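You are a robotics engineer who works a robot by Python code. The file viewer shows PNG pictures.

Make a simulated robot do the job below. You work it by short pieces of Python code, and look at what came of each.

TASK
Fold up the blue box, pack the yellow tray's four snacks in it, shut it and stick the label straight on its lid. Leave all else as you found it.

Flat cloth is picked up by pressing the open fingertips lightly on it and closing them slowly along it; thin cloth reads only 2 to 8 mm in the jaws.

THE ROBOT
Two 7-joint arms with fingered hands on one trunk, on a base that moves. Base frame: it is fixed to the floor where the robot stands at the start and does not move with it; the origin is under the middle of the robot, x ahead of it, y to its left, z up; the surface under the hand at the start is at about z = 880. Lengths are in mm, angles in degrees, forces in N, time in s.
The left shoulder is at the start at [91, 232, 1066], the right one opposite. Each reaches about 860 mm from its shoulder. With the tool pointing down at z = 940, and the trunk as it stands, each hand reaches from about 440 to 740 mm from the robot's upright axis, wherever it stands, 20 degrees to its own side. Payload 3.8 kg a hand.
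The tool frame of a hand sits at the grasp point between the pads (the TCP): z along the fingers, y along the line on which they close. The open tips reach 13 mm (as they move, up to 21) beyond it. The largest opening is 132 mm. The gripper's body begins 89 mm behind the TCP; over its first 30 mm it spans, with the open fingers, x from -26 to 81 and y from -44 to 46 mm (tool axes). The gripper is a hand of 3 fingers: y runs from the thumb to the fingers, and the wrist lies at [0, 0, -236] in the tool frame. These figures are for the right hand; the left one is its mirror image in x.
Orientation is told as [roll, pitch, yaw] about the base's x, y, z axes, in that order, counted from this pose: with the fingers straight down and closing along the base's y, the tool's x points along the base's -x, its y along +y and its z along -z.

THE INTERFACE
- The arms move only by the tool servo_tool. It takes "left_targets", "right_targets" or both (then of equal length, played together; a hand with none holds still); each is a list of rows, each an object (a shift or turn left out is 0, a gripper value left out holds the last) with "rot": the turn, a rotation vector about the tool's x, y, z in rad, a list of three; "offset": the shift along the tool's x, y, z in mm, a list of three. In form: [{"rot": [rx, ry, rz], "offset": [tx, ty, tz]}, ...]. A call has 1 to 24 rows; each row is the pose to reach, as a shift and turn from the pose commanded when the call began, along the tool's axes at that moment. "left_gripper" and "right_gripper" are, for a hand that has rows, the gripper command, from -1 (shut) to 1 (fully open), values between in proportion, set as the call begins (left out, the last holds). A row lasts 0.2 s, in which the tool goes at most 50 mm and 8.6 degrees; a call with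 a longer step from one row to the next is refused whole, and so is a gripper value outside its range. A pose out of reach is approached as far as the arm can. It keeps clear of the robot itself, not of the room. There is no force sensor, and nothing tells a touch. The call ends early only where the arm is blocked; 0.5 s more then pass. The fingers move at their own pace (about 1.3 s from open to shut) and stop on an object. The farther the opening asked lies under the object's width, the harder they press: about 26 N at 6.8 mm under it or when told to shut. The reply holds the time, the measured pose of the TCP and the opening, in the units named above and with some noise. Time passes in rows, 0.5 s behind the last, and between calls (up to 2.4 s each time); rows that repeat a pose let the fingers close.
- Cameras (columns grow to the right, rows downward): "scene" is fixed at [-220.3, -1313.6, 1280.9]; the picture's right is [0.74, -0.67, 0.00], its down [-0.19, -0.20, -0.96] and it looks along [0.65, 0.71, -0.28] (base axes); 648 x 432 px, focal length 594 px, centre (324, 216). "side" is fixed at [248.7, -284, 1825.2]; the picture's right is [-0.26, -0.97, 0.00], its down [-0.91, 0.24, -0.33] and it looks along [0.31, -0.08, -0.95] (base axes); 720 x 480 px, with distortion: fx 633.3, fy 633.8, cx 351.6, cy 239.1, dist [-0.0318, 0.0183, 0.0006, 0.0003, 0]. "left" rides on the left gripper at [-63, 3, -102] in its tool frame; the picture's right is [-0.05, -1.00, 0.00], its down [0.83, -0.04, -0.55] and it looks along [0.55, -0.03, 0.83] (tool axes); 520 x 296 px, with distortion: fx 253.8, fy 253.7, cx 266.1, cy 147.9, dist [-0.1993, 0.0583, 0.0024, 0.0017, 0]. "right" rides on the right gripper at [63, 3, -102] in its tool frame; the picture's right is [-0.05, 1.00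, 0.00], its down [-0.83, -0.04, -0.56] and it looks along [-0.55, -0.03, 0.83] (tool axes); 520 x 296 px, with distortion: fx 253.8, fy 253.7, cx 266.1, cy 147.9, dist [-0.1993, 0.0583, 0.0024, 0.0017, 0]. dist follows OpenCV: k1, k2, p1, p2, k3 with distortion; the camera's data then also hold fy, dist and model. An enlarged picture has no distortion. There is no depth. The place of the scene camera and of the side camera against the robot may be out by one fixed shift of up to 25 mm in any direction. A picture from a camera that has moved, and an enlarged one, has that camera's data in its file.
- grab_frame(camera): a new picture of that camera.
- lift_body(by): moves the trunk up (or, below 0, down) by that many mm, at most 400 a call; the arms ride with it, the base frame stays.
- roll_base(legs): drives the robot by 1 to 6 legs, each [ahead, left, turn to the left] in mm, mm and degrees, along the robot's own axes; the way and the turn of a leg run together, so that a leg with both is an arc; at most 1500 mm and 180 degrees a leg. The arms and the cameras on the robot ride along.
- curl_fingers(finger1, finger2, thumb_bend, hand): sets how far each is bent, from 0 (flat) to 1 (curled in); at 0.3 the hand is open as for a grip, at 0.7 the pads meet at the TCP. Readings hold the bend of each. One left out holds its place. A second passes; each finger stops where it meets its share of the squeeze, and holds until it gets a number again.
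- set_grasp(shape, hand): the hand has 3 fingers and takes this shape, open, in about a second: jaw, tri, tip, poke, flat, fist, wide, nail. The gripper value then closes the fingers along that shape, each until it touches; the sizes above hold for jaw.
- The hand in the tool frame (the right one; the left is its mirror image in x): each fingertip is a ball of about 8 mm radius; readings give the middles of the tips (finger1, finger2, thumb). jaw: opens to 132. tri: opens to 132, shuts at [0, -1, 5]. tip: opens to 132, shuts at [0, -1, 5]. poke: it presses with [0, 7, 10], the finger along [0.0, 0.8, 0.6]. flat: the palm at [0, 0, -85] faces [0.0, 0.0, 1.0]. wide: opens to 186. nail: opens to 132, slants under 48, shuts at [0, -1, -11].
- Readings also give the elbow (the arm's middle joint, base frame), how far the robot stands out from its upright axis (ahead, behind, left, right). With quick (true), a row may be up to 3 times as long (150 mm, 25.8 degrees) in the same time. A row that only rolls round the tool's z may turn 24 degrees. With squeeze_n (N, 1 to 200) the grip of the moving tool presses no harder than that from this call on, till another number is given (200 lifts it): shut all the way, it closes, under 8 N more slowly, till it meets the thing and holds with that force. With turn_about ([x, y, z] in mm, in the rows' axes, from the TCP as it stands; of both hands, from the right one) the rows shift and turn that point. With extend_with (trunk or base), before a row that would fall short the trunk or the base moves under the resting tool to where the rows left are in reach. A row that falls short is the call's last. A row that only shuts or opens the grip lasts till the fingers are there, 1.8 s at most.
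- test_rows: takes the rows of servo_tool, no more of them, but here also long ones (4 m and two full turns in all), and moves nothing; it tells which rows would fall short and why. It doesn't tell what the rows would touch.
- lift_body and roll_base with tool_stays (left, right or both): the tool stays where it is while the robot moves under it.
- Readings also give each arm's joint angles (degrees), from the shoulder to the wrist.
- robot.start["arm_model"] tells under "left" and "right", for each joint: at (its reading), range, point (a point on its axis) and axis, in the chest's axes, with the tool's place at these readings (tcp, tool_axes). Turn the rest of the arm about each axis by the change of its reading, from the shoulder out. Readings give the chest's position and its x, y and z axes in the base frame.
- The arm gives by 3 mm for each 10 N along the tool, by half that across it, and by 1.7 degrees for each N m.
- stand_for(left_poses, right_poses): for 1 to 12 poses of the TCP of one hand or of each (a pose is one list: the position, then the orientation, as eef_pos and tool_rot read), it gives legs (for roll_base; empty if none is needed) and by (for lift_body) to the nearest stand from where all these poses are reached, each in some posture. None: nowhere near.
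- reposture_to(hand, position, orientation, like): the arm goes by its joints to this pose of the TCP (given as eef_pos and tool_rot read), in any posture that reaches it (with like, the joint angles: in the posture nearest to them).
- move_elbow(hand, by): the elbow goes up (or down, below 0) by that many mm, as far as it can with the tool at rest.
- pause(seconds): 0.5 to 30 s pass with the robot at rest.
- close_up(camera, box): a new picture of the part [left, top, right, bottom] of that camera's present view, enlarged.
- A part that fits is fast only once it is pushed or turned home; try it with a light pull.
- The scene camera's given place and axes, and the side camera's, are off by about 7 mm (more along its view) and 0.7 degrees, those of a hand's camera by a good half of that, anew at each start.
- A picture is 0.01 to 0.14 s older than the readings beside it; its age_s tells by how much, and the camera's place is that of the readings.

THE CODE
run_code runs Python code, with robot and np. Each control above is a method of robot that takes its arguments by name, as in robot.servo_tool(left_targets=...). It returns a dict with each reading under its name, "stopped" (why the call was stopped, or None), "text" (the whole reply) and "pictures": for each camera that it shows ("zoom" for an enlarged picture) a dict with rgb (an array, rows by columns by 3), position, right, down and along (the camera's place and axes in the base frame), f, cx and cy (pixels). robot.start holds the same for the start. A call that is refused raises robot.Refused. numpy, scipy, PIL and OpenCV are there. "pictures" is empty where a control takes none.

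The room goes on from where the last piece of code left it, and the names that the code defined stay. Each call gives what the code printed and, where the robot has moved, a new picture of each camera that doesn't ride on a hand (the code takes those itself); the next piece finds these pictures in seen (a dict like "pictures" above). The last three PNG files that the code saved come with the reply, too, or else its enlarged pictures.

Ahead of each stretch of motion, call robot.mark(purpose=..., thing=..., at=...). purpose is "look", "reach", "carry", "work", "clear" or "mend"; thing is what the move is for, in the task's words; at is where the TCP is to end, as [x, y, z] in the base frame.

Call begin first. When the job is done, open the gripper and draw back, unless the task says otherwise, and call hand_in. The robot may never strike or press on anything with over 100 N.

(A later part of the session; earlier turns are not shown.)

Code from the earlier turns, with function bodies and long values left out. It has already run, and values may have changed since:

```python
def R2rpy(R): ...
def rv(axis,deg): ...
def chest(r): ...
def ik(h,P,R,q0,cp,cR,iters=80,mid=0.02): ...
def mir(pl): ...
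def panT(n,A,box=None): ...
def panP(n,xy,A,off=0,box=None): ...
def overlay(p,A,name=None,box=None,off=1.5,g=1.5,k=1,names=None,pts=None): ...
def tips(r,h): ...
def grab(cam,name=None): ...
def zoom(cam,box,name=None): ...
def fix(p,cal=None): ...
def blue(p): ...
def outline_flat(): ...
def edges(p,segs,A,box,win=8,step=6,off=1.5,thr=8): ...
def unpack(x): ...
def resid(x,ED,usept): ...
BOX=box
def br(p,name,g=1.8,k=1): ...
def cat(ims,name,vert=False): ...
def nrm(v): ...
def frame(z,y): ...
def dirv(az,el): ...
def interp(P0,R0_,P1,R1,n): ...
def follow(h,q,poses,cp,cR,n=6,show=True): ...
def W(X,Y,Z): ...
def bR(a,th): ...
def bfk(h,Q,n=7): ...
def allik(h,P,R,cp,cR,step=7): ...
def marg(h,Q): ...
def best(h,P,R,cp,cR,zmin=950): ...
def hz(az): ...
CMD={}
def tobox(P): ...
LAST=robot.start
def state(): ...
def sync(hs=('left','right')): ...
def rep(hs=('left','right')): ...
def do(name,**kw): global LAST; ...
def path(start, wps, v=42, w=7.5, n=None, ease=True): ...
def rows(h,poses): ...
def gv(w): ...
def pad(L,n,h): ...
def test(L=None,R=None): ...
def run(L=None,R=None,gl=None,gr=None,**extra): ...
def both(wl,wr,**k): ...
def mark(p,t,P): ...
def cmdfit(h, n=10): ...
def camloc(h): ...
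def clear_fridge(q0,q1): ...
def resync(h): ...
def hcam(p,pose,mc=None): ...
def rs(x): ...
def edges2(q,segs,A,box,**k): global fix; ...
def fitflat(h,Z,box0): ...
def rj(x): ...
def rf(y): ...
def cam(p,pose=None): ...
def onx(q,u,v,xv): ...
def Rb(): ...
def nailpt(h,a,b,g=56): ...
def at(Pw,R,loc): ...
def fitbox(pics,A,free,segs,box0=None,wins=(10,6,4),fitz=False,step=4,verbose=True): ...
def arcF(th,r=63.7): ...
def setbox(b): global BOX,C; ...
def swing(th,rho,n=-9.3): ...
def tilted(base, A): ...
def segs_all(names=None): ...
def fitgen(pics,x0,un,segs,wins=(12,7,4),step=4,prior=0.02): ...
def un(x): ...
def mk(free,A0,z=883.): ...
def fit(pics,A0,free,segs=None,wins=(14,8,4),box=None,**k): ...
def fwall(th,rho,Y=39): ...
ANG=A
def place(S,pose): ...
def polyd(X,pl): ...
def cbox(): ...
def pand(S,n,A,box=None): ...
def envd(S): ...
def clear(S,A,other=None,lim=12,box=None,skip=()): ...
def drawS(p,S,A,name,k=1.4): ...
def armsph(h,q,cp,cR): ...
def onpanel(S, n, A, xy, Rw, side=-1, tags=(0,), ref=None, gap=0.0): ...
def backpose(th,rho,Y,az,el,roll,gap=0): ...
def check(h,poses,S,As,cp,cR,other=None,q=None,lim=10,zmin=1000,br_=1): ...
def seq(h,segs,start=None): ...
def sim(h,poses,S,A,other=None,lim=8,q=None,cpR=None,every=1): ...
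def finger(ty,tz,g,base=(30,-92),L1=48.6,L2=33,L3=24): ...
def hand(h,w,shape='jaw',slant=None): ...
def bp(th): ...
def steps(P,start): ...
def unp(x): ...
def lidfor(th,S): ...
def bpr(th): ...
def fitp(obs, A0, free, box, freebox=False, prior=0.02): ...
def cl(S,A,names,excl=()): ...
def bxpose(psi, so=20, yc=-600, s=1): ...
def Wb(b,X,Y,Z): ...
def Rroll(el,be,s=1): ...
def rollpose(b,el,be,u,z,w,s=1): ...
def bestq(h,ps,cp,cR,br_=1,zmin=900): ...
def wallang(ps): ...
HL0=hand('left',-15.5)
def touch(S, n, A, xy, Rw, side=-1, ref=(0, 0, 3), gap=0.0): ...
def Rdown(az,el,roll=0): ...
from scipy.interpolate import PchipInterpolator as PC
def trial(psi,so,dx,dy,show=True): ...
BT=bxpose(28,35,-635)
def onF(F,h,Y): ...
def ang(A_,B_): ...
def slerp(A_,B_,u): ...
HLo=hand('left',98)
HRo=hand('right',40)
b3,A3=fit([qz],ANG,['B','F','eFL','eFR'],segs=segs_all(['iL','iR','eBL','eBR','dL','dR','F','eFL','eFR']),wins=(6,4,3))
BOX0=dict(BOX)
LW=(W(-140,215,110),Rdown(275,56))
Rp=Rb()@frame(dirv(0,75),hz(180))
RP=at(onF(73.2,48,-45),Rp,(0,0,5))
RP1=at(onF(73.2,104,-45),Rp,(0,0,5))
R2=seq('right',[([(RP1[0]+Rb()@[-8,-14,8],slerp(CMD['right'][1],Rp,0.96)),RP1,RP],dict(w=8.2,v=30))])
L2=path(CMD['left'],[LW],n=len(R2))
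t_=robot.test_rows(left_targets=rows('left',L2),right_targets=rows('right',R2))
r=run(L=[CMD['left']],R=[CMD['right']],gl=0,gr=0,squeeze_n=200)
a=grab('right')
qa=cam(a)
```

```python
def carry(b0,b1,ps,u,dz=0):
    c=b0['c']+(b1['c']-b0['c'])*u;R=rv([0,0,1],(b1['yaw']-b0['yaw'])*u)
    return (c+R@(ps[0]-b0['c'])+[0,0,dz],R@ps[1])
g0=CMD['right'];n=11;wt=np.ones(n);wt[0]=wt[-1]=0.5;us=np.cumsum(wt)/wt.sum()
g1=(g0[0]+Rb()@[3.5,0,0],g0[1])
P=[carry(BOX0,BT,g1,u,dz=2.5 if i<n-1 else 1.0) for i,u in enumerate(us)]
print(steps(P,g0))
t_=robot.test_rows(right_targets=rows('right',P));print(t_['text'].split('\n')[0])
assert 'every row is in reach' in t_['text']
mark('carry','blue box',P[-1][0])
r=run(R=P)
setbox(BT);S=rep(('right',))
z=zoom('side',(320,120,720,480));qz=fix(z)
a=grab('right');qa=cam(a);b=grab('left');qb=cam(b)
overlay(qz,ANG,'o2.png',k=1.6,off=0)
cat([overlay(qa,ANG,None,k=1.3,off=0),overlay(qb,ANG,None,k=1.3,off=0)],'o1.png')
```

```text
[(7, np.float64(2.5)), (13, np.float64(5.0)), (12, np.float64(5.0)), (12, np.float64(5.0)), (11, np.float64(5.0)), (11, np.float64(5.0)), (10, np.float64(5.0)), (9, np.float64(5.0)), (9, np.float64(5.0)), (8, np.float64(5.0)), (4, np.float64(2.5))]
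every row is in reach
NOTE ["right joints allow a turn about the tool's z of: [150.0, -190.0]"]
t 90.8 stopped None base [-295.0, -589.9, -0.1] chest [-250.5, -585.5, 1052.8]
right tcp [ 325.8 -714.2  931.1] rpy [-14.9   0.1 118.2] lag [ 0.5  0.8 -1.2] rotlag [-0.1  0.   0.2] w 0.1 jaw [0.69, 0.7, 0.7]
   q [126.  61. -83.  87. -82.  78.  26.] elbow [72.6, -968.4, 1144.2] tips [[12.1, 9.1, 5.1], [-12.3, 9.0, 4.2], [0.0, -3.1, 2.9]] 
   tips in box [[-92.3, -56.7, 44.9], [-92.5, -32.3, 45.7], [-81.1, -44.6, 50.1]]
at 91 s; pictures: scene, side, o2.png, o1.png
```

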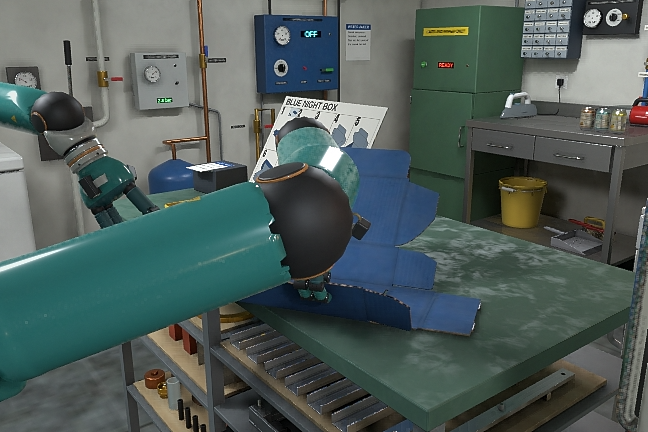

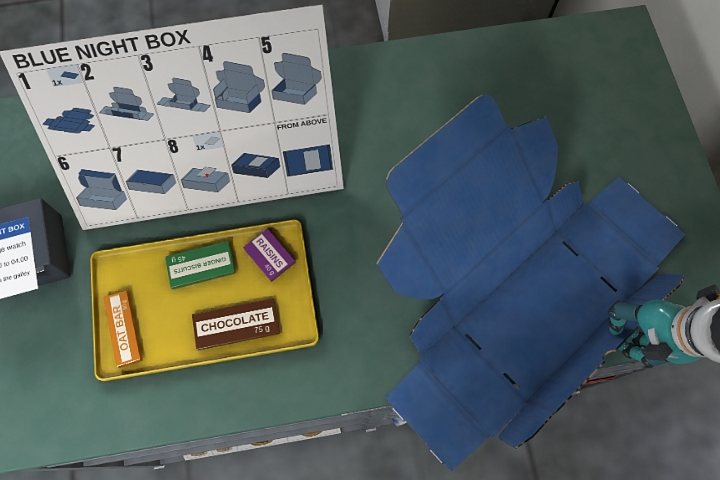

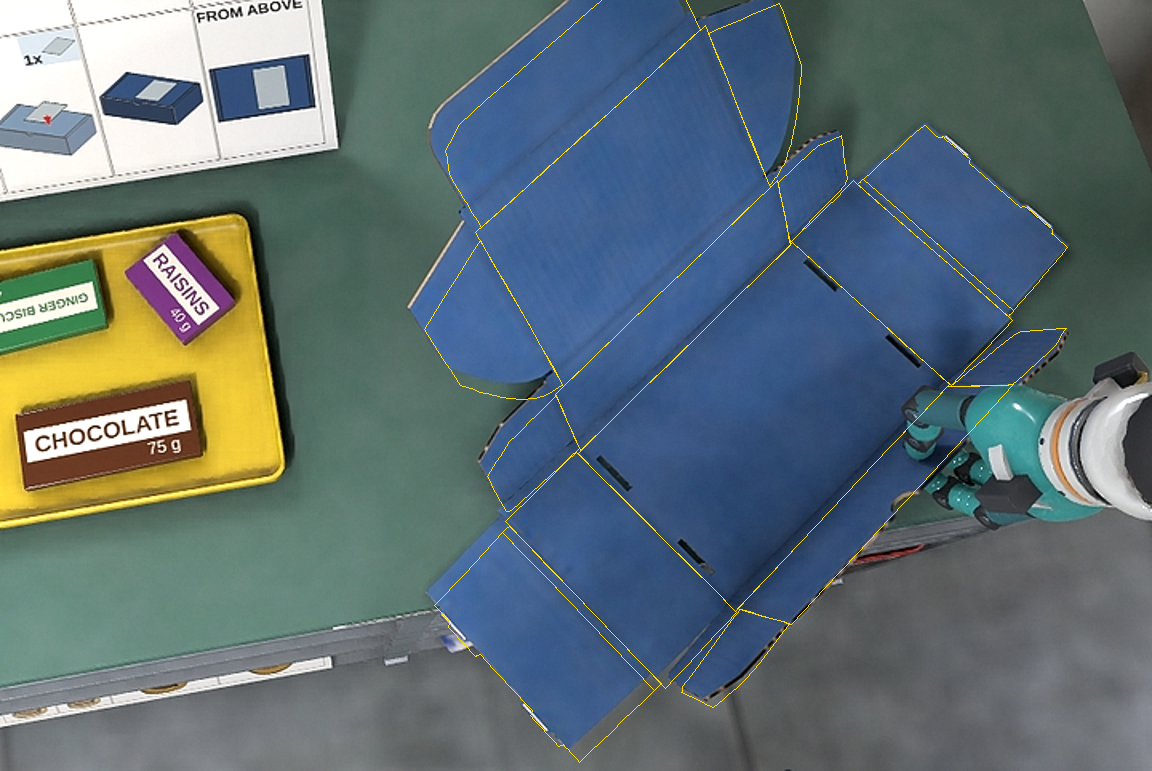

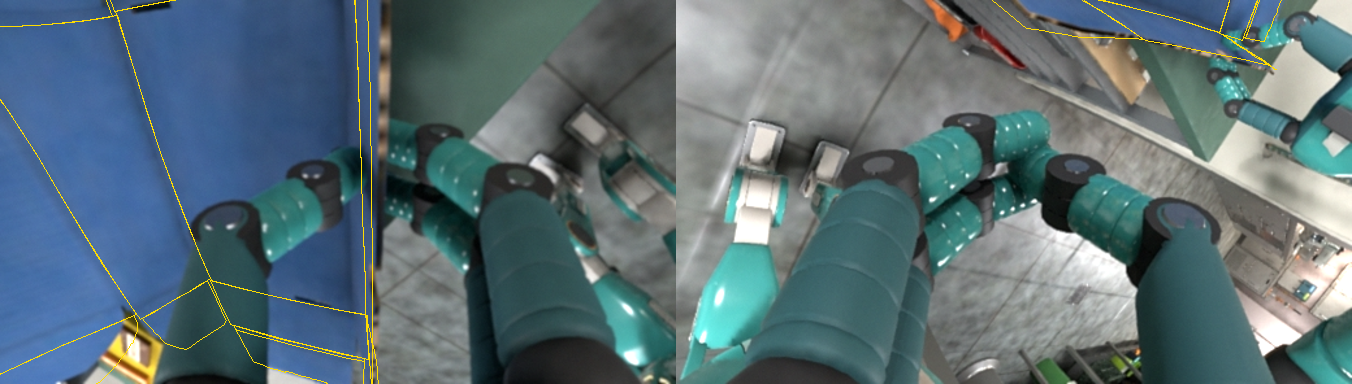

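```python
z=zoom('side',(340,80,720,480));qz=fix(z)
b3,A3=fit([qz],{**ANG,'B':55,'oL':-2},['B','lid','F','oL','tuck'],segs=segs_all(['iL','iR','eBL','eBR','dL','dR','F','eFL','eFR','tuck']),wins=(12,6,3))
overlay(qz,A3,'o2.png',k=1.8,off=0,box=b3)
cat([overlay(qa,A3,None,k=1.3,off=0,box=b3),overlay(qb,A3,None,k=1.3,off=0,box=b3)],'o1.png')
```

```text
['B', 'lid', 'F', 'oL', 'tuck'] [355] [ 385.9 -633.3   27.    55.3  -11.2   66.8   -0.7   -1.6] rms 0.48
at 91 s; pictures: o2.png, o1.png
```

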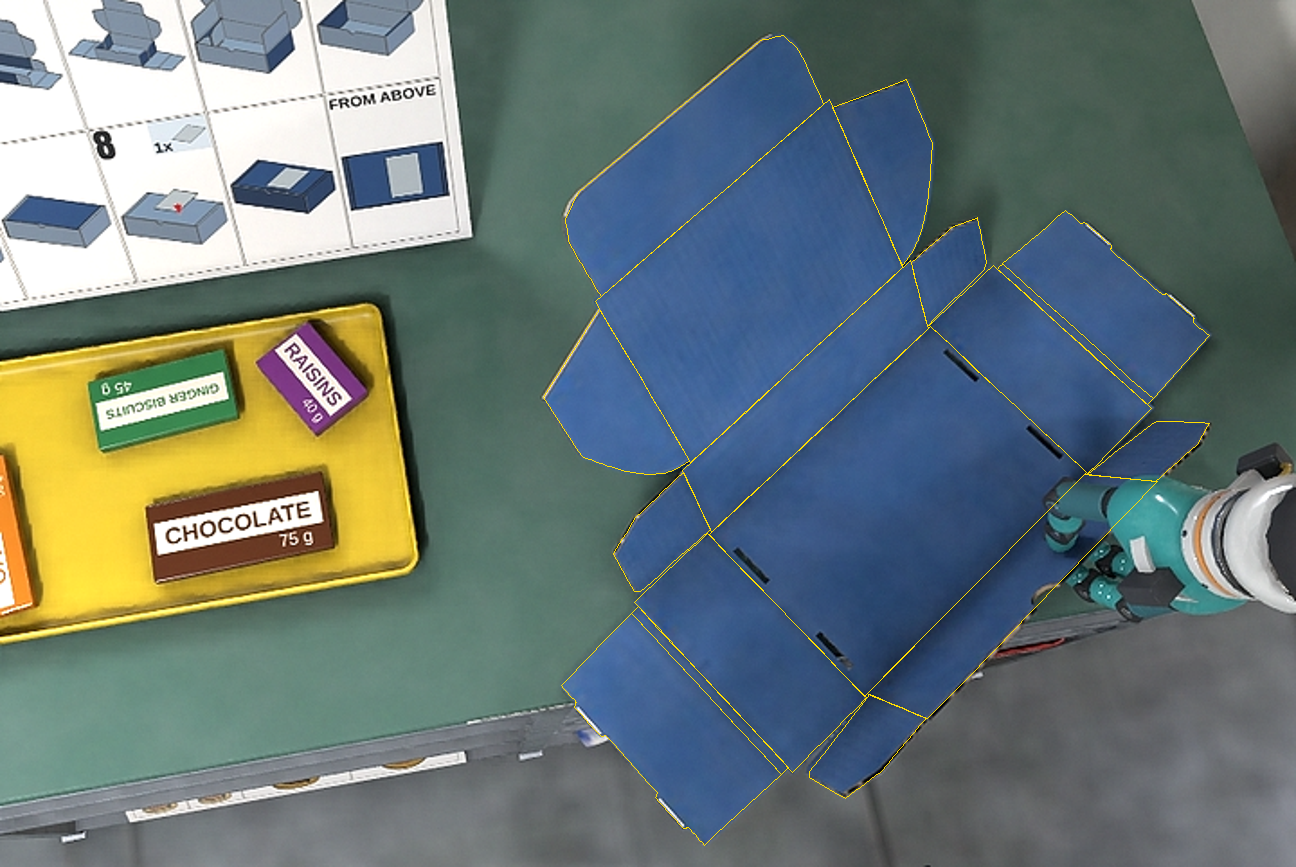

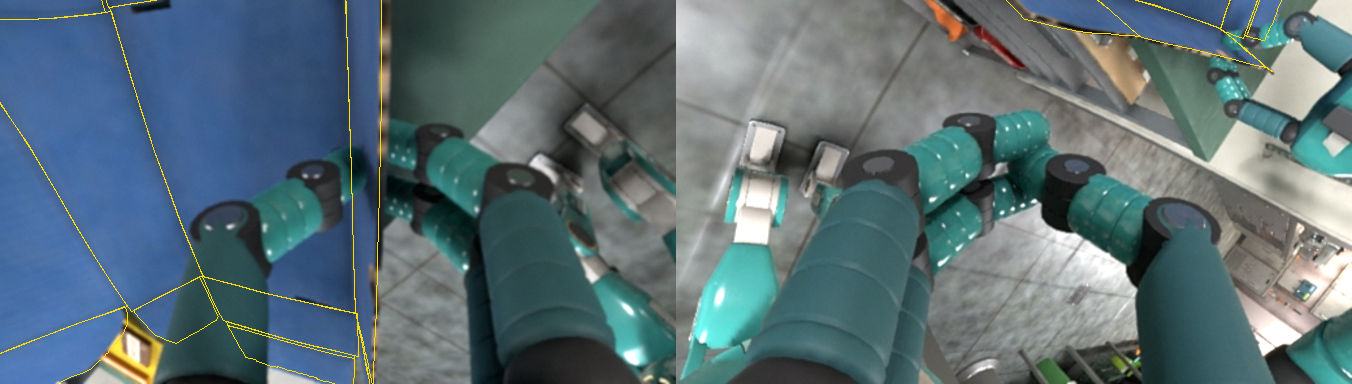

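```python
setbox(b3);ANG.update(B=56,lid=-11.2,F=66.8,tuck=-2)
def hingeF(ps,deg,press=0,F=None):
    # the pose turned about the front wall's crease by deg (up), and pushed along the wall
    R=rv(Rb()@[0,1,0],deg);o=W(-74,0,1.5);t=np.radians(F or 90)
    return (o+R@(ps[0]-o)-press*(Rb()@np.array([-np.cos(t),0,np.sin(t)])),R@ps[1])
g0=CMD['right'];gA=hingeF(g0,0,4.5,67);gB=hingeF(gA,10)
ANG['F']=77
def earpath(nm,K,es,S=HL0,s=1):
    K=np.array(K,float);f=PC(K[:,0],K[:,1:]);sx=-1 if nm[1]=='F' else 1;out=[];As=[]
    for e_ in es:
        h_,rho,az,el,roll=f(np.clip(e_,K[0,0],K[-1,0]));A_={**ANG,nm:e_}
        out.append(touch(S,nm,A_,(sx*(74+h_),s*(113+rho)),Rdown(az,el,roll)));As.append(A_)
    return out,As
KF=[(-7,45,48,277,54,0),(30,45,48,276,52,0),(60,45,46,273,49,0),(90,44,44,268,46,0),(120,44,47,262,43,0),(152,44,52,254,40,0)]
PF,AF=earpath('eFL',KF,[-7,10,30,50,70,90,108,124,138,148,152])
pre=(PF[0][0]+Rb()@[-18,4,6],PF[0][1])
LA=path(CMD['left'],[pre],n=3)
ret=[(PF[-1][0]+Rb()@d,slerp(PF[-1][1],Rdown(268,38),u)) for d,u in(([8,8,0],.15),([17,30,2],.4),([26,62,4],.7),([42,96,6],1))]
L=LA+PF+ret
Rr=[gA,hingeF(gA,5),gB]
print(steps(L,CMD['left']),steps(Rr,g0))
cp,cR=chest(LAST);HRp=hand('right',-3)
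sim('left',L,HL0,[{**ANG}]*3+AF+[{**ANG,'eFL':e_} for e_ in(135,105,75,70)],other=place(HRp,gB),lim=5)
test(L,Rr)
```

```text
[(28, np.float64(0.7)), (28, np.float64(0.7)), (28, np.float64(0.7)), (19, np.float64(0.0)), (19, np.float64(0.8)), (20, np.float64(1.5)), (20, np.float64(2.6)), (19, np.float64(3.4)), (18, np.float64(4.1)), (14, np.float64(3.9)), (12, np.float64(3.8)), (12, np.float64(3.6)), (9, np.float64(2.8)), (4, np.float64(1.2)), (11, np.float64(2.1)), (24, np.float64(3.5)), (33, np.float64(4.2)), (38, np.float64(4.2))] [(4, np.float64(0.0)), (4, np.float64(5.0)), (4, np.float64(5.0))]
l 0 [-144.  197.   89.] [130  80 -81 129 -84  55  26]  
l 1 [-137.  180.   68.] [123  76 -77 128 -89  55  28]  
l 2 [-131.  163.   47.] [119  73 -76 126 -95  54  30]  
l 3 [-113.  159.   41.] [116  72 -74 122 -94  55  26]  eFL:f1 3.0, eFL:fing 0.0
l 4 [-96. 166.  45.] [114  74 -72 120 -92  55  21]  eFL:f1 -0.0, eFL:fing 0.9
l 5 [-77. 166.  49.] [112  74 -70 117 -90  54  15]  eFL:f1 0.0, eFL:thumb 1.0
l 6 [-59. 157.  53.] [110  73 -68 113 -87  53   8]  eFL:f1 -0.0, eFL:thumb 0.1
l 7 [-47. 143.  56.] [108  71 -66 108 -84  51   1]  eFL:f1 0.7, eFL:thumb 0.0
l 8 [-41. 127.  56.] [107  68 -65 103 -80  51  -7]  eFL:th 0.9, eFL:thumb 0.0
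l 9 [-38. 113.  57.] [106  66 -63  99 -77  51 -14]  eFL:f2 -0.0, eFL:thumb 2.5
l 10 [-37. 101.  57.] [105  63 -62  95 -74  51 -21]  eFL:f2 -0.0
l 11 [-39.  90.  57.] [104  61 -61  92 -71  52 -27]  eFL:f2 0.0, eFL:fing 4.9
l 12 [-42.  81.  56.] [103  59 -60  89 -69  53 -31]  eFL:f2 -0.0, eFL:fing 4.0
l 13 [-44.  78.  55.] [103  58 -60  88 -68  54 -33]  eFL:f2 0.0, eFL:fing 3.6
l 14 [-36.  86.  55.] [103  60 -60  90 -69  52 -31]  eFL:f2 -2.2, eFL:fing 2.2
l 15 [-27. 108.  57.] [101  64 -59  94 -69  50 -28]  eFL:th -2.8, eFL:thumb -2.3
l 16 [-18. 140.  59.] [ 99  71 -59  99 -70  47 -24]  eFL:th -4.0, eFL:thumb -3.5
l 17 [ -2. 174.  61.] [ 96  76 -57 102 -70  45 -23]  
18 rows: every row is in reach
left fingertips at the last pose, as now bent (base frame): [[317.0, -476.0, 938.0], [295.0, -486.0, 938.0], [306.0, -481.0, 941.0]]
right fingertips at the last pose, as now bent (base frame): [[331.0, -726.0, 923.0], [321.0, -704.0, 924.0], [338.0, -709.0, 926.0]]
at 91 s; pictures: scene, side
```

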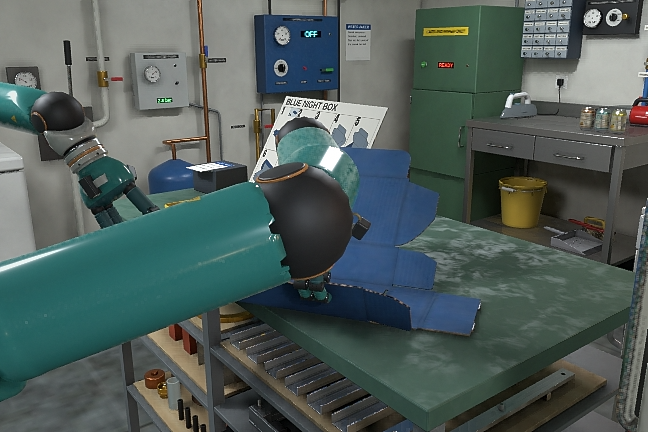

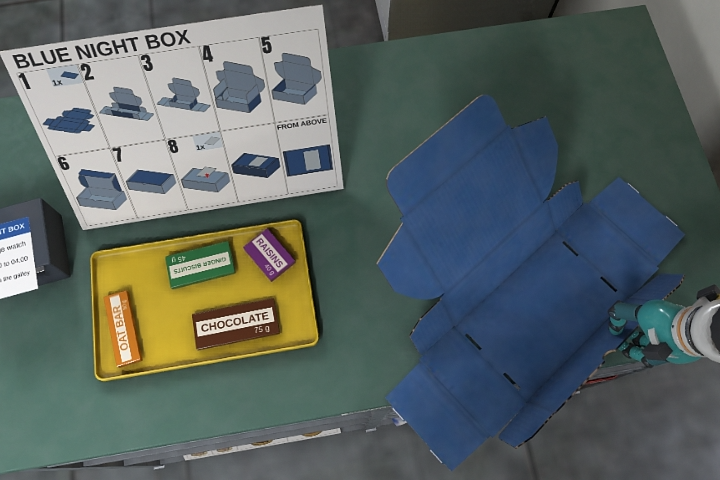

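```python
mark('work','front left ear of the blue box',PF[-1][0])
r=run(L=LA+PF,R=Rr)
S=rep()
z=zoom('side',(420,240,720,480));qz=fix(z)
a=grab('right');qa=cam(a,S['right']);b=grab('left');qb=cam(b,S['left'])
A={**ANG,'eFL':150}
overlay(qz,A,'o2.png',k=1.6,off=0)
cat([overlay(qa,A,None,k=1.3,off=0),overlay(qb,A,None,k=1.3,off=0)],'o1.png')
```

```text
NOTE ["left joints allow a turn about the tool's z of: [140.0, -270.0]", "right joints allow a turn about the tool's z of: [160.0, -190.0]"]
t 94.0 stopped None base [-295.0, -589.9, -0.1] chest [-251.5, -586.4, 1053.9]
left tcp [ 311.  -583.9  934.7] rpy [-50.1  -0.   11. ] lag [-0.5 -0.   0.3] rotlag [-0.1 -0.   0. ] w 0.2 jaw [0.73, 0.73, 0.71]
   q [113.  61. -76.  89. -56.  46. -38.] elbow [72.4, -191.0, 1090.8] tips [[-12.2, 2.2, 3.6], [12.7, 2.1, 4.6], [0.7, -3.8, 1.3]] 
   tips in box [[-33.0, 73.3, 51.7], [-57.2, 79.4, 51.1], [-46.0, 74.9, 57.8]]
right tcp [ 333.5 -709.6  929.3] rpy [ -4.7  -0.2 118. ] lag [-0.9  0.7 -0.8] rotlag [-0.1  0.3  0. ] w 0.4 jaw [0.69, 0.7, 0.7]
   q [127.  52. -84.  71. -77.  88.  19.] elbow [94.2, -916.2, 1142.0] tips [[12.1, 9.1, 5.1], [-12.3, 9.0, 4.2], [0.0, -3.1, 2.9]] 
   tips in box [[-89.7, -56.5, 44.4], [-90.2, -32.1, 45.4], [-78.0, -44.2, 47.7]]
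at 94 s; pictures: scene, side, o2.png, o1.png
```

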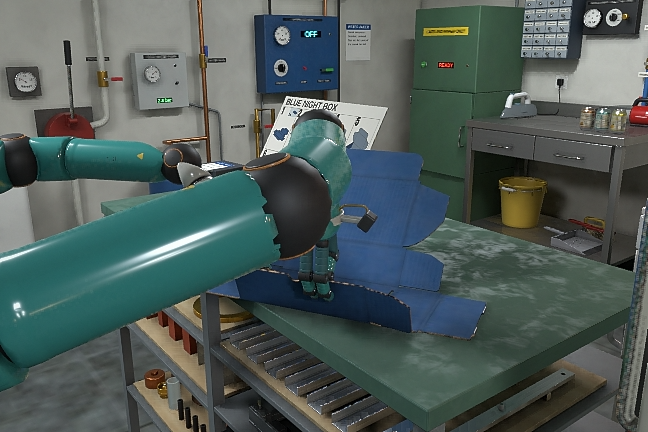

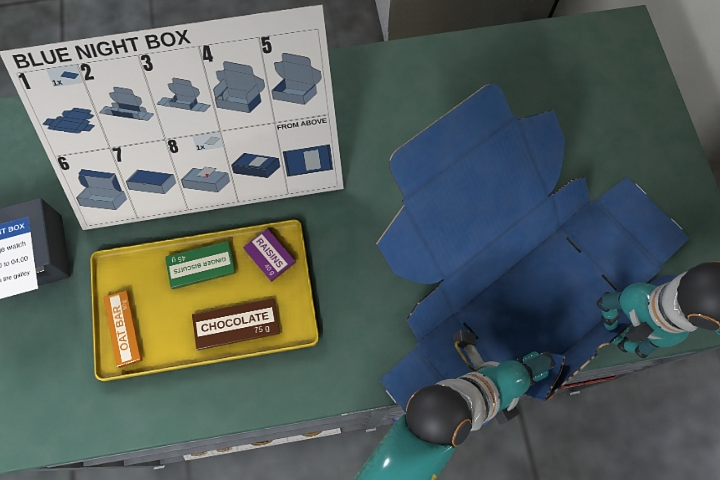

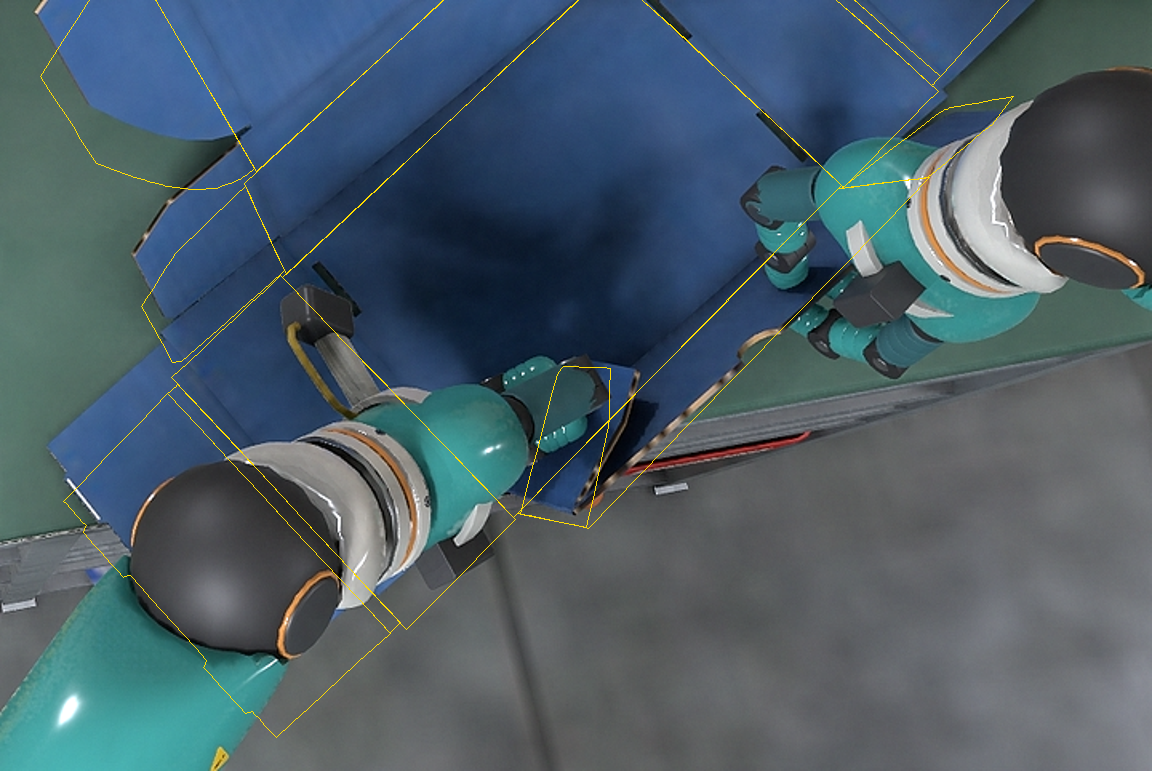

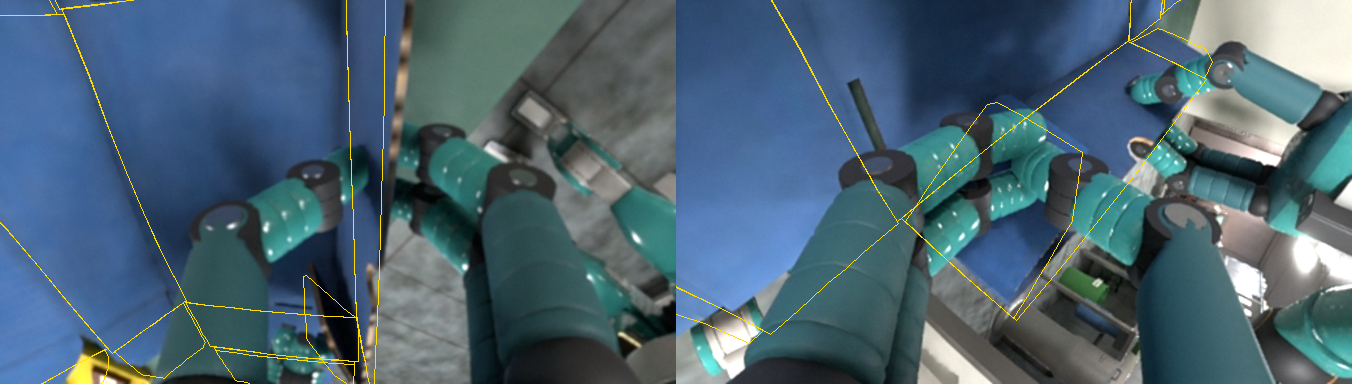

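```python
z=zoom('side',(340,60,720,480));qz=fix(z)
bb={'c':BOX['c']+[7,3,0],'yaw':25.5}
sg_=segs_all(['iR','eBL','eBR','dL','dR','F','tuck'])+[s for s in segs_all(['iL'])][-2:]
b3,A3=fit([qz],{**ANG,'F':70,'eFL':160},['B','lid','F','tuck'],segs=sg_,wins=(12,6,3),box=bb)
overlay(qz,A3,'o2.png',k=1.8,off=0,box=b3)
cat([overlay(qa,A3,None,k=1.3,off=0,box=b3),overlay(qb,A3,None,k=1.3,off=0,box=b3)],'o1.png')
```

```text
['B', 'lid', 'F', 'tuck'] [262] [ 395.6 -635.2   23.3   54.   -11.4   72.    -2.1] rms 0.39
at 94 s; pictures: o2.png, o1.png
```

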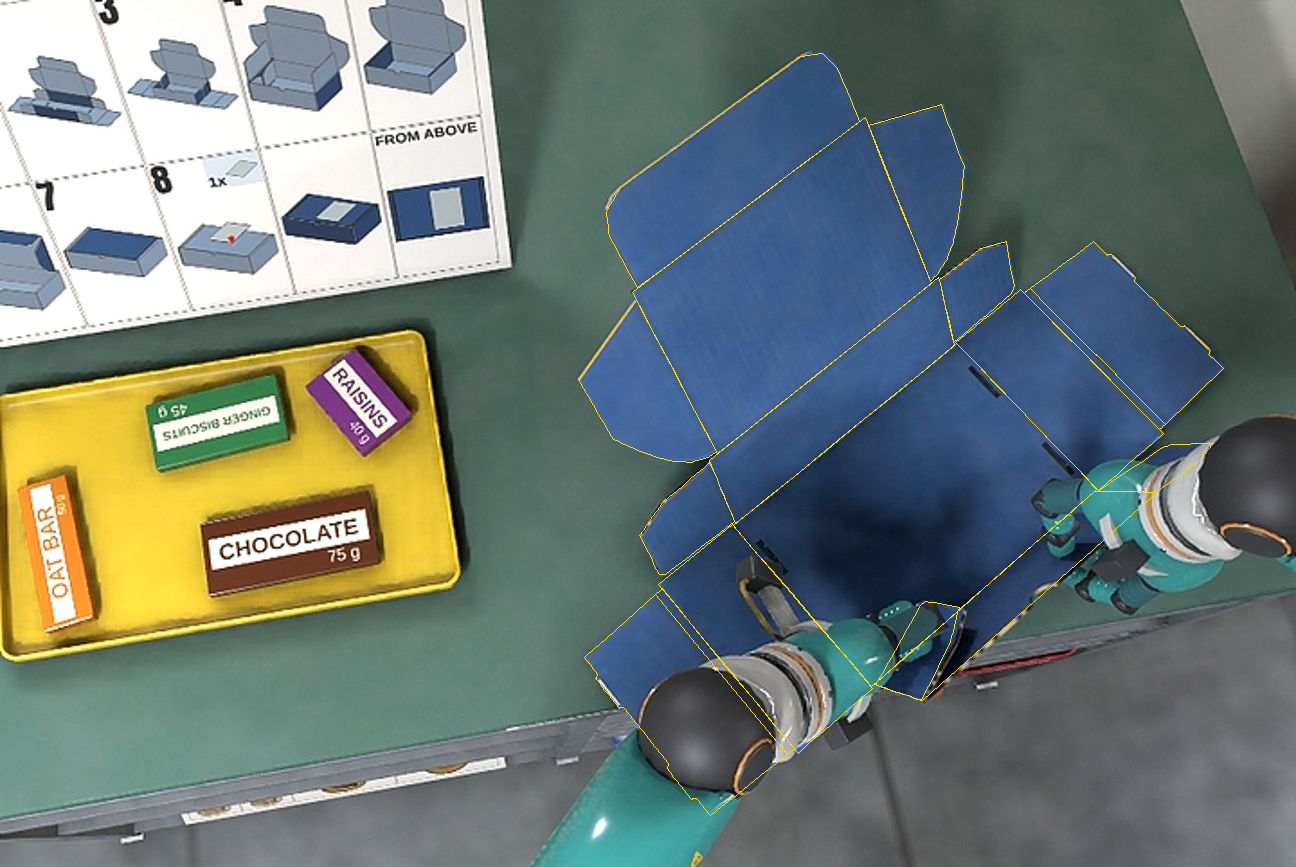

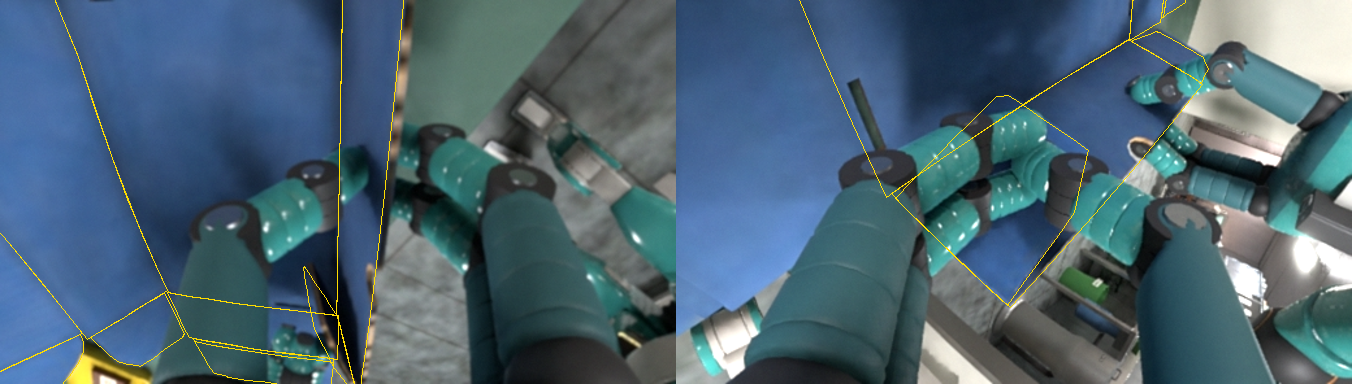

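```python
setbox(b3);ANG.update(B=54,F=72.5,lid=-11.4,eFL=76);B1=dict(BOX)
B2=bxpose(30,35,-637);print(B2)
l0=CMD['left'];g0=CMD['right']
Lret=[(l0[0]+Rb()@d,slerp(l0[1],Rdown(270,36),u)) for d,u in(([8,8,0],.15),([19,30,2],.4),([32,62,4],.7),([50,98,6],1))]
Rc=[g0]*3+[carry(B1,B2,g0,u,dz) for u,dz in((.25,1),(.75,1),(1,0.3))]
setbox(B2)
KB=[(-2,44,54,262,28,0),(30,42,52,267,28,0),(60,40,48,274,29,0),(90,38,45,282,30,0),(120,36,48,288,31,0),(152,34,53,294,32,0)]
PB,AB=earpath('eBL',KB,[-2,14,32,50,70,90,108,124,138,148,152])
preB=(PB[0][0]+Rb()@[16,22,4],PB[0][1])
wayB=(W(75,222,52),slerp(Lret[-1][1],PB[0][1],0.6))
L1=Lret+path(Lret[-1],[wayB],n=2)
L2=path(wayB,[(W(128,215,42),PB[0][1])],n=3)
Rpin=frame(dirv(8,77),hz(-90+8))
g1=Rc[-1];up=(g1[0]-g1[1][:,2]*42,g1[1]);PIN=(W(-15,-48,9.5),Rpin)
R2=[g1]+path(g1,[up],n=2)+path(up,[(W(-35,-48,88),slerp(g1[1],Rpin,.75)),(W(-17,-48,55),Rpin),(W(-15,-48,24),Rpin)],w=8.4,v=30)+[(W(-15,-48,15),Rpin),PIN]
print(steps(L1+L2,l0),'\n',steps(Rc+R2,g0))
HR45=hand('right',45)
q=sim('right',R2,HR45,{**ANG,'eFL':76},lim=8)
print(clear(place(HR45,PIN),{**ANG,'F':90,'B':90},lim=15))
sim('left',L1[3:]+L2+[preB]+PB,HL0,[ANG]*7+AB,other=place(HR45,PIN),lim=7)
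```

```text
{'c': array([ 381.4, -637. ,  883. ]), 'yaw': 30}
[(11, np.float64(2.0)), (25, np.float64(3.3)), (35, np.float64(3.9)), (40, np.float64(3.9)), (35, np.float64(2.4)), (35, np.float64(2.4)), (18, np.float64(1.1)), (18, np.float64(1.1)), (18, np.float64(1.1))] 
 [(0, np.float64(0.0)), (0, np.float64(0.0)), (0, np.float64(0.0)), (3, np.float64(1.7)), (5, np.float64(3.3)), (2, np.float64(1.7)), (0, np.float64(0.0)), (21, np.float64(0.0)), (21, np.float64(0.0)), (5, np.float64(4.0)), (9, np.float64(8.1)), (9, np.float64(8.1)), (9, np.float64(8.1)), (9, np.float64(8.1)), (9, np.float64(8.1)), (13, np.float64(8.1)), (19, np.float64(8.1)), (24, np.float64(3.5)), (14, np.float64(0.0)), (9, np.float64(0.0)), (6, np.float64(0.0))]
r 0 [-86. -45.  51.] [127  53 -84  73 -76  88  12]  
r 1 [-88. -45.  72.] [129  54 -84  72 -75  89  12]  
r 2 [-90. -45.  93.] [131  54 -84  70 -74  91  11]  
r 3 [-85. -45.  93.] [132  53 -85  69 -74  91   7]  
r 4 [-76. -46.  92.] [132  51 -85  68 -75  91  -1]  F:f1 7.9
r 5 [-67. -46.  91.] [132  50 -85  66 -76  90 -10]  F:f2 4.5
r 6 [-57. -47.  90.] [132  49 -85  64 -77  90 -18]  F:f2 2.9
r 7 [-48. -47.  89.] [132  48 -85  63 -79  89 -27]  
r 8 [-39. -48.  88.] [132  46 -85  61 -80  88 -35]  
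r 9 [-30. -48.  79.] [131  45 -85  61 -81  86 -43]  
r 10 [-21. -48.  62.] [129  45 -85  61 -83  84 -51]  
r 11 [-16. -48.  38.] [127  44 -85  61 -84  81 -53]  
r 12 [-15. -48.  24.] [125  44 -85  62 -85  80 -53]  floor:f2 3.0, table:f2 6.0
r 13 [-15. -48.  15.] [124  44 -85  62 -85  79 -52]  floor:f2 -3.4, floor:fing 1.3, table:f2 -2.2, table:fing 4.3
r 14 [-15. -48.  10.] [124  44 -85  62 -86  79 -52]  floor:f2 -7.8, floor:fing -4.2, table:f2 -5.9, table:fing -1.2
floor:f2 -7.8, floor:fing -4.2, F:fing 6.3, table:f2 -5.9, table:fing -1.2
l 0 [ 27. 173.  61.] [105  78 -72  98 -55  39 -37]  
l 1 [ 51. 197.  57.] [ 99  80 -66  94 -48  42 -47]  
l 2 [ 75. 222.  52.] [ 93  81 -62  90 -42  45 -57]  
l 3 [ 93. 220.  49.] [ 92  78 -60  84 -41  47 -60]  
l 4 [110. 217.  45.] [ 91  75 -58  78 -40  50 -64]  
l 5 [128. 215.  42.] [ 91  72 -57  72 -39  53 -67]  
l 6 [137. 191.  27.] [ 92  67 -58  66 -41  54 -68]  
l 7 [121. 169.  23.] [ 92  66 -58  69 -43  50 -65]  eBL:f2 5.3, eBL:thumb 0.0, table:fing 4.9
l 8 [106. 173.  33.] [ 92  70 -59  78 -45  44 -59]  eBL:f2 3.5, eBL:thumb 0.0
l 9 [ 89. 169.  44.] [ 93  73 -61  86 -49  37 -50]  eBL:f2 1.4, eBL:thumb 0.0
l 10 [ 75. 159.  52.] [ 97  75 -67  93 -56  30 -37]  eBL:f2 0.0, eBL:thumb 0.5
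l 11 [ 65. 145.  58.] [105  76 -76  99 -71  23 -17]  eBL:f2 0.0, eBL:thumb 3.5
l 12 [ 59. 129.  60.] [112  75 -83 102 -93  21  11]  eBL:f2 -0.0, eBL:thumb 4.6
l 13 [ 56. 113.  61.] [ 111   72  -80  103 -108   26   28]  eBL:f2 0.0, eBL:thumb 4.4
l 14 [ 55. 100.  60.] [ 109   69  -76  103 -116   31   35]  eBL:f1 -0.0
l 15 [56. 89. 58.] [ 107   65  -72  102 -121   36   40]  eBL:f1 -0.0, eBL:fing 6.6
l 16 [59. 80. 56.] [ 105   63  -70  101 -123   39   42]  eBL:f1 0.0, eBL:fing 5.7
l 17 [60. 77. 54.] [ 105   62  -69  100 -124   40   42]  eBL:f1 -0.0, eBL:fing 5.3
at 94 s; pictures: none, as the robot has not moved
```

```python
KB=[(-2,50,54,262,28,-14),(30,46,52,267,28,-12),(60,42,48,274,29,-9),(90,38,45,281,30,-6),(128,36,48,288,31,-3)]
PB,AB=earpath('eBL',KB,[-2,14,32,50,70,90,106,120,128])
preB=(PB[0][0]+Rb()@[14,20,4],PB[0][1])
wayB=(W(75,222,55),slerp(Lret[-1][1],PB[0][1],0.6))
L1=Lret+path(Lret[-1],[wayB],n=2)
L2=path(wayB,[(W(128,215,44),PB[0][1])],n=3)
Rpin=frame(dirv(-35,83),hz(235));PIN=(W(-12,-42,9.5),Rpin)
up=(g1[0]-g1[1][:,2]*44,g1[1])
R2=[g1]+path(g1,[up],n=2)+path(up,[(W(-40,-43,92),slerp(g1[1],Rpin,.7)),(W(-15,-42,58),Rpin),(W(-12,-42,25),Rpin)],w=8.4,v=30)+[(W(-12,-42,15),Rpin),PIN]
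print(steps(L1+L2,l0),'\n',steps(Rc+R2,g0))
q=sim('right',R2,HR45,{**ANG,'eFL':76},lim=8)
print(clear(place(HR45,PIN),{**ANG,'F':90,'B':90},lim=15))
sim('left',L1[3:]+L2+[preB]+PB,HL0,[ANG]*7+AB,other=place(HR45,PIN),lim=7)
for el in (0,45,90):
    ps=rollpose(B2,el,0,9.5,50,60);print(el,clear(place(hand('left',60),ps),{**ANG,'B':88,'F':88,'eFL':90,'eBL':90,'oL':90,'sL':90,'iL':90},other=place(HR45,PIN),lim=14,skip=('oL','sL','iL','eFL','eBL')))
t_=robot.test_rows(left_targets=rows('left',pad(L1+L2,len(Rc+R2),'left')),right_targets=rows('right',Rc+R2));print(t_['text'].split('\n')[0])
```

```text
[(11, np.float64(2.0)), (25, np.float64(3.3)), (35, np.float64(3.9)), (40, np.float64(3.9)), (35, np.float64(4.7)), (35, np.float64(4.7)), (18, np.float64(2.1)), (18, np.float64(2.1)), (18, np.float64(2.1))] 
 [(0, np.float64(0.0)), (0, np.float64(0.0)), (0, np.float64(0.0)), (3, np.float64(1.7)), (5, np.float64(3.3)), (2, np.float64(1.7)), (0, np.float64(0.0)), (22, np.float64(0.0)), (22, np.float64(0.0)), (12, np.float64(3.6)), (24, np.float64(7.3)), (22, np.float64(6.0)), (26, np.float64(4.0)), (25, np.float64(0.9)), (13, np.float64(0.0)), (10, np.float64(0.0)), (6, np.float64(0.0))]
r 0 [-86. -45.  51.] [127  53 -84  73 -76  88  12]  
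r 1 [-88. -45.  73.] [129  54 -84  72 -75  90  12]  
r 2 [-90. -45.  95.] [132  54 -84  70 -74  92  11]  
r 3 [-78. -45.  94.] [132  51 -85  66 -74  92   6]  
r 4 [-54. -44.  93.] [133  44 -87  57 -75  93  -4]  F:f2 7.2
r 5 [-34. -43.  84.] [133  39 -88  49 -77  93 -12]  
r 6 [-18. -42.  63.] [131  34 -89  43 -78  92 -18]  
r 7 [-13. -42.  38.] [129  33 -89  43 -79  90 -19]  
r 8 [-12. -42.  25.] [128  33 -89  43 -80  89 -18]  floor:f2 5.0
r 9 [-12. -42.  15.] [127  33 -89  44 -81  88 -18]  floor:f2 -2.2, floor:fing 2.5, table:f2 -2.0, table:fing 5.5
r 10 [-12. -42.  10.] [127  33 -89  44 -81  88 -17]  floor:f2 -7.7, floor:fing -3.0, table:f2 -4.7, table:fing 0.0
floor:f2 -7.7, floor:fing -3.0, F:fing -4.1, table:f2 -4.7, table:fing 0.0
l 0 [ 27. 173.  61.] [105  78 -72  98 -55  39 -37]  
l 1 [ 51. 197.  58.] [ 99  80 -67  94 -48  42 -43]  
l 2 [ 75. 222.  55.] [ 94  81 -63  89 -41  45 -49]  
l 3 [ 93. 220.  51.] [ 93  78 -62  84 -40  47 -51]  
l 4 [110. 217.  48.] [ 93  76 -61  78 -38  50 -52]  
l 5 [128. 215.  44.] [ 92  73 -60  72 -37  53 -54]  
l 6 [136. 189.  34.] [ 94  67 -60  67 -39  53 -54]  
l 7 [122. 169.  30.] [ 94  66 -61  69 -41  50 -51]  eBL:f2 0.1, eBL:fing 0.0
l 8 [108. 172.  38.] [ 94  70 -61  77 -43  44 -47]  eBL:f2 0.0, eBL:fing 1.4
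l 9 [ 92. 170.  47.] [ 95  73 -63  86 -47  37 -39]  eBL:f2 -0.0, eBL:fing 2.8
l 10 [ 78. 161.  54.] [ 98  76 -68  93 -55  30 -28]  eBL:f2 0.0, eBL:fing 3.9
l 11 [ 66. 146.  58.] [106  76 -76  98 -69  24 -11]  eBL:f2 0.0, eBL:thumb 5.1
l 12 [ 59. 130.  60.] [112  75 -83 101 -89  21  12]  eBL:f2 -0.0, eBL:thumb 5.2
l 13 [ 57. 115.  61.] [ 112   72  -82  102 -103   24   27]  eBL:f2 -0.0, eBL:thumb 4.7
l 14 [ 56. 104.  60.] [ 110   70  -78  102 -111   28   34]  eBL:f1 -0.0, eBL:thumb 6.6
l 15 [56. 98. 60.] [ 108   68  -74  102 -114   31   36]  eBL:f1 0.0
0 
45 dL:cam 13.2
90 lid:cam 11.8, other:thumb 15.2
every row is in reach
at 94 s; pictures: scene, side
```

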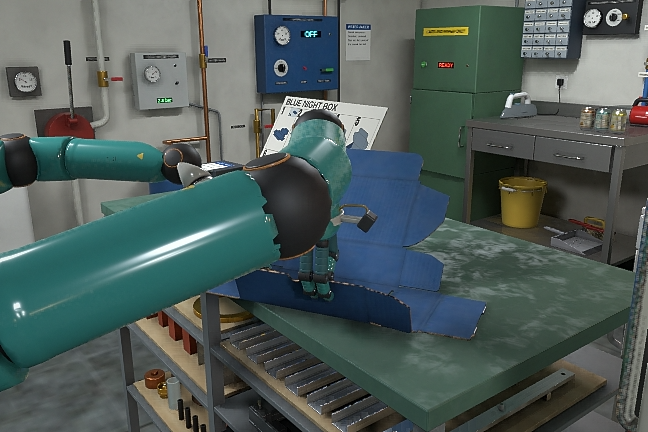

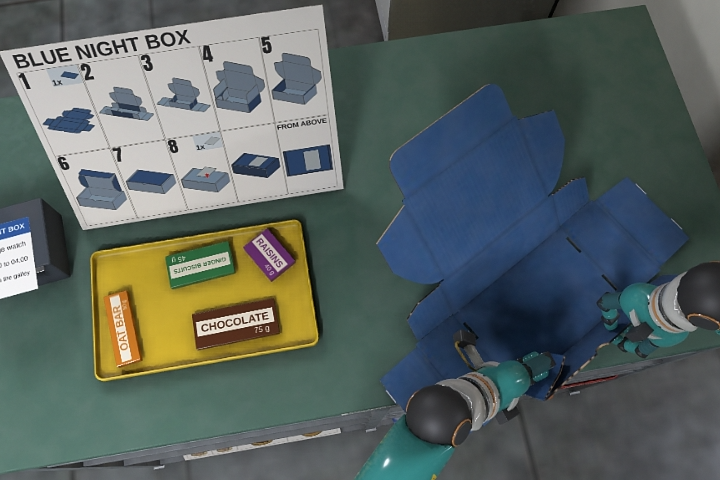

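```python
Rpin=frame(dirv(-35,80),hz(235));PIN=(W(-3,-50,10),Rpin)
R2=[g1,g1]+path(g1,[up],n=2)+path(up,[(W(-36,-46,94),slerp(g1[1],Rpin,.7)),(W(-7,-50,60),Rpin),(W(-3,-50,26),Rpin)],w=8.4,v=30)+[(W(-3,-50,16),Rpin),PIN]
q=sim('right',R2,HR45,{**ANG,'eFL':76},lim=7,every=4)
print(clear(place(HR45,PIN),{**ANG,'F':90,'B':90},lim=15))
t_=robot.test_rows(right_targets=rows('right',Rc+R2));print(t_['text'].split('\n')[0])
assert 'every row is in reach' in t_['text']
mark('clear','front left ear of the blue box',L1[-1][0])
r=run(L=L1,R=Rc);assert not r['stopped']
mark('reach','floor of the blue box',PIN[0])
r=run(L=path(CMD['left'],[L2[-1]],n=6),R=R2,gr=45)
S=rep()
z=zoom('side',(340,60,720,480));qz=fix(z)
b3,A3=fit([qz],ANG,['B','lid','F','tuck'],segs=segs_all(['iR','eBR','dL','dR','F','tuck','iL']),wins=(12,6,3))
overlay(qz,A3,'o2.png',k=1.8,off=0,box=b3)
```

```text
r 0 [-86. -45.  51.] [127  53 -84  73 -76  88  12]  
r 4 [-77. -45.  95.] [132  51 -85  66 -74  92   6]  
r 8 [ -5. -50.  40.] [129  32 -90  41 -82  89 -19]  
r 9 [ -3. -50.  26.] [128  32 -89  41 -83  88 -19]  floor:f2 5.5
r 10 [ -3. -50.  16.] [127  32 -89  42 -83  87 -18]  floor:f2 -2.2, floor:fing 2.9, table:f2 -1.5, table:fing 5.9
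r 11 [ -3. -50.  10.] [127  32 -89  42 -84  87 -18]  floor:f2 -7.8, floor:fing -3.1, table:f2 -4.8, table:fing -0.1
floor:f2 -7.8, floor:fing -3.1, F:fing 3.9, table:f2 -4.8, table:fing -0.1
every row is in reach
NOTE ["left joints allow a turn about the tool's z of: [130.0, -270.0]", "right joints allow a turn about the tool's z of: [160.0, -180.0]"]
NOTE ["left joints allow a turn about the tool's z of: [130.0, -270.0]", "right joints allow a turn about the tool's z of: [190.0, -150.0]"]
t 99.4 stopped None base [-295.0, -589.9, -0.1] chest [-253.4, -585.2, 1055.6]
left tcp [ 384.1 -385.1  923.9] rpy [-61.1  12.3  28.9] lag [-0.7  1.7  0.9] rotlag [0.2 0.1 0.2] w 0.2 jaw [0.73, 0.73, 0.72]
   q [ 95.  73. -65.  72. -33.  51. -56.] elbow [18.3, -116.0, 1053.2] tips [[-11.8, 0.7, 3.6], [11.8, -0.8, 4.0], [0.4, -1.1, 2.1]] 
   tips in box [[139.2, 213.8, 40.1], [116.4, 213.2, 46.2], [127.8, 214.5, 44.9]]
right tcp [ 401.  -682.   898.9] rpy [  0.6  10.  145.3] lag [-2.8 -0.2  9.9] rotlag [-0.5  0.3  0.2] w 44.2 jaw [0.56, 0.58, 0.56]
   q [127.  31. -88.  41. -84.  88. -19.] elbow [114.4, -808.5, 1120.5] tips [[12.0, 31.1, 4.8], [-12.0, 28.7, 5.4], [-0.4, -30.5, 3.9]] 
   tips in box [[-28.3, -73.5, 17.6], [-36.2, -51.2, 12.8], [22.1, -36.0, 15.7]]
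Traceback (most recent call last):
  File "code97", line 12, in <module>
    z=zoom('side',(340,60,720,480));qz=fix(z)
                                       ~~~^^^
  File "code12", line 13, in fix
    c=(cal or CAL)[p['cam']]; R=Rc(p).T; U,_,Vt=np.linalg.svd(R); R=U@Vt; q=dict(p)
                                ~~^^^
TypeError: 'list' object is not callable
at 100 s; pictures: scene, side, 384_zoom.png
```

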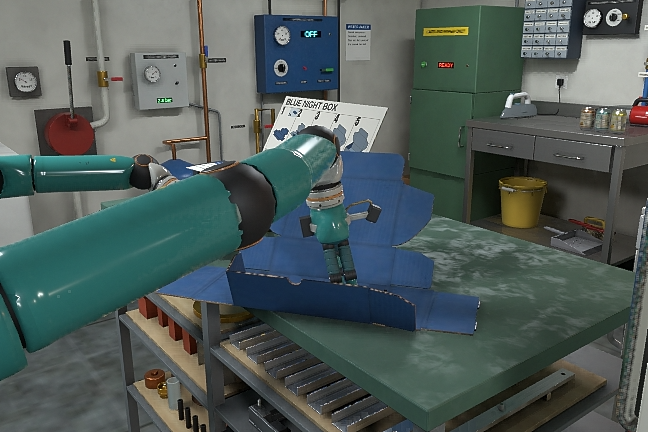

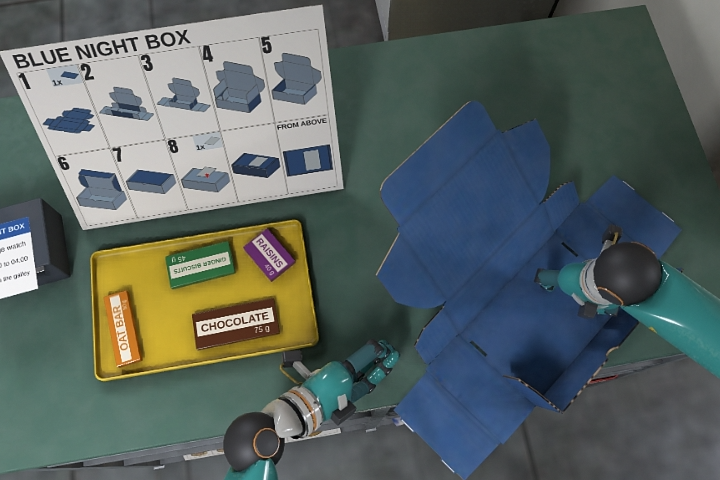

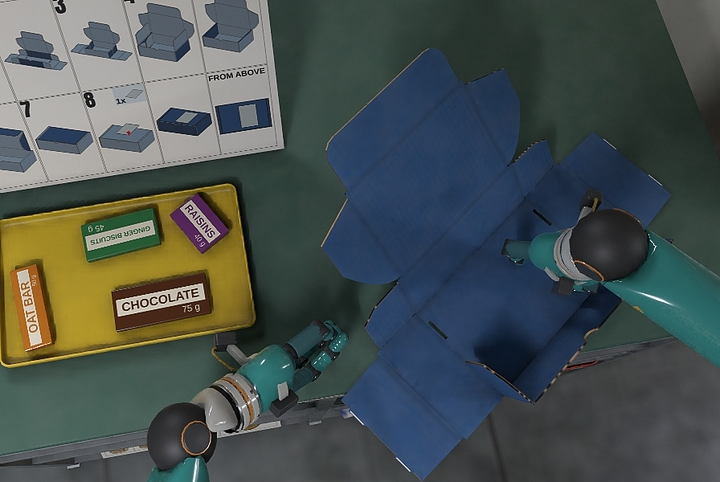

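```python
import linecache, types, ast
srcs={k:''.join(v[2]) for k,v in linecache.cache.items() if k.startswith('code') and len(v)>2}
defs={}
for k in sorted(srcs,key=lambda s:int(s[4:])):
    try: tr=ast.parse(srcs[k])
    except Exception: continue
    for nd in tr.body:
        if isinstance(nd,ast.FunctionDef): defs[nd.name]=(k,ast.get_source_segment(srcs[k],nd))
bad=[n_ for n_ in defs if not callable(globals().get(n_))];print(bad)
print(defs['Rc']);exec(defs['Rc'][1])
gl_=set()
def names(co):
    s=set(co.co_names)
    for c_ in co.co_consts:
        if isinstance(c_,types.CodeType): s|=names(c_)
    return s
for n_ in ['fix','hcam','cam','proj','hit','fit','fitgen','edges2','overlay','run','rows','pad','ik','fk','bfk','allik','clear','envd','sim','state','rep','resync','hand','_hand','tri','ortho','panT','touch','earpath']:
    gl_|={x for x in names(globals()[n_].__code__) if x in globals() and not callable(globals()[x])}
print(gl_)
qz=fix(z)
b3,A3=fit([qz],ANG,['B','lid','F','tuck'],segs=segs_all(['iR','eBR','dL','dR','F','tuck','iL']),wins=(12,6,3))
A3['eFL']=85
overlay(qz,A3,'o2.png',k=1.8,off=0,box=b3)
```

```text
['Rc', 'names']
('code5', "def Rc(p): return np.array([p['right'],p['down'],p['along']],float)")
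{'ANG', 'CAL', 'cv2', 'TAG', 'CMD', 'SH', 'RS', 'T', 'BOX', 'np', 'Image', 'MN', 'PAN', 'LAST', 'ImageDraw', 'x', 'MC', 'SHP', 'AM'}
['B', 'lid', 'F', 'tuck'] [273] [ 380.7 -636.3   30.1   53.3  -11.5   71.8   -2.1] rms 0.28
at 100 s; pictures: o2.png
```

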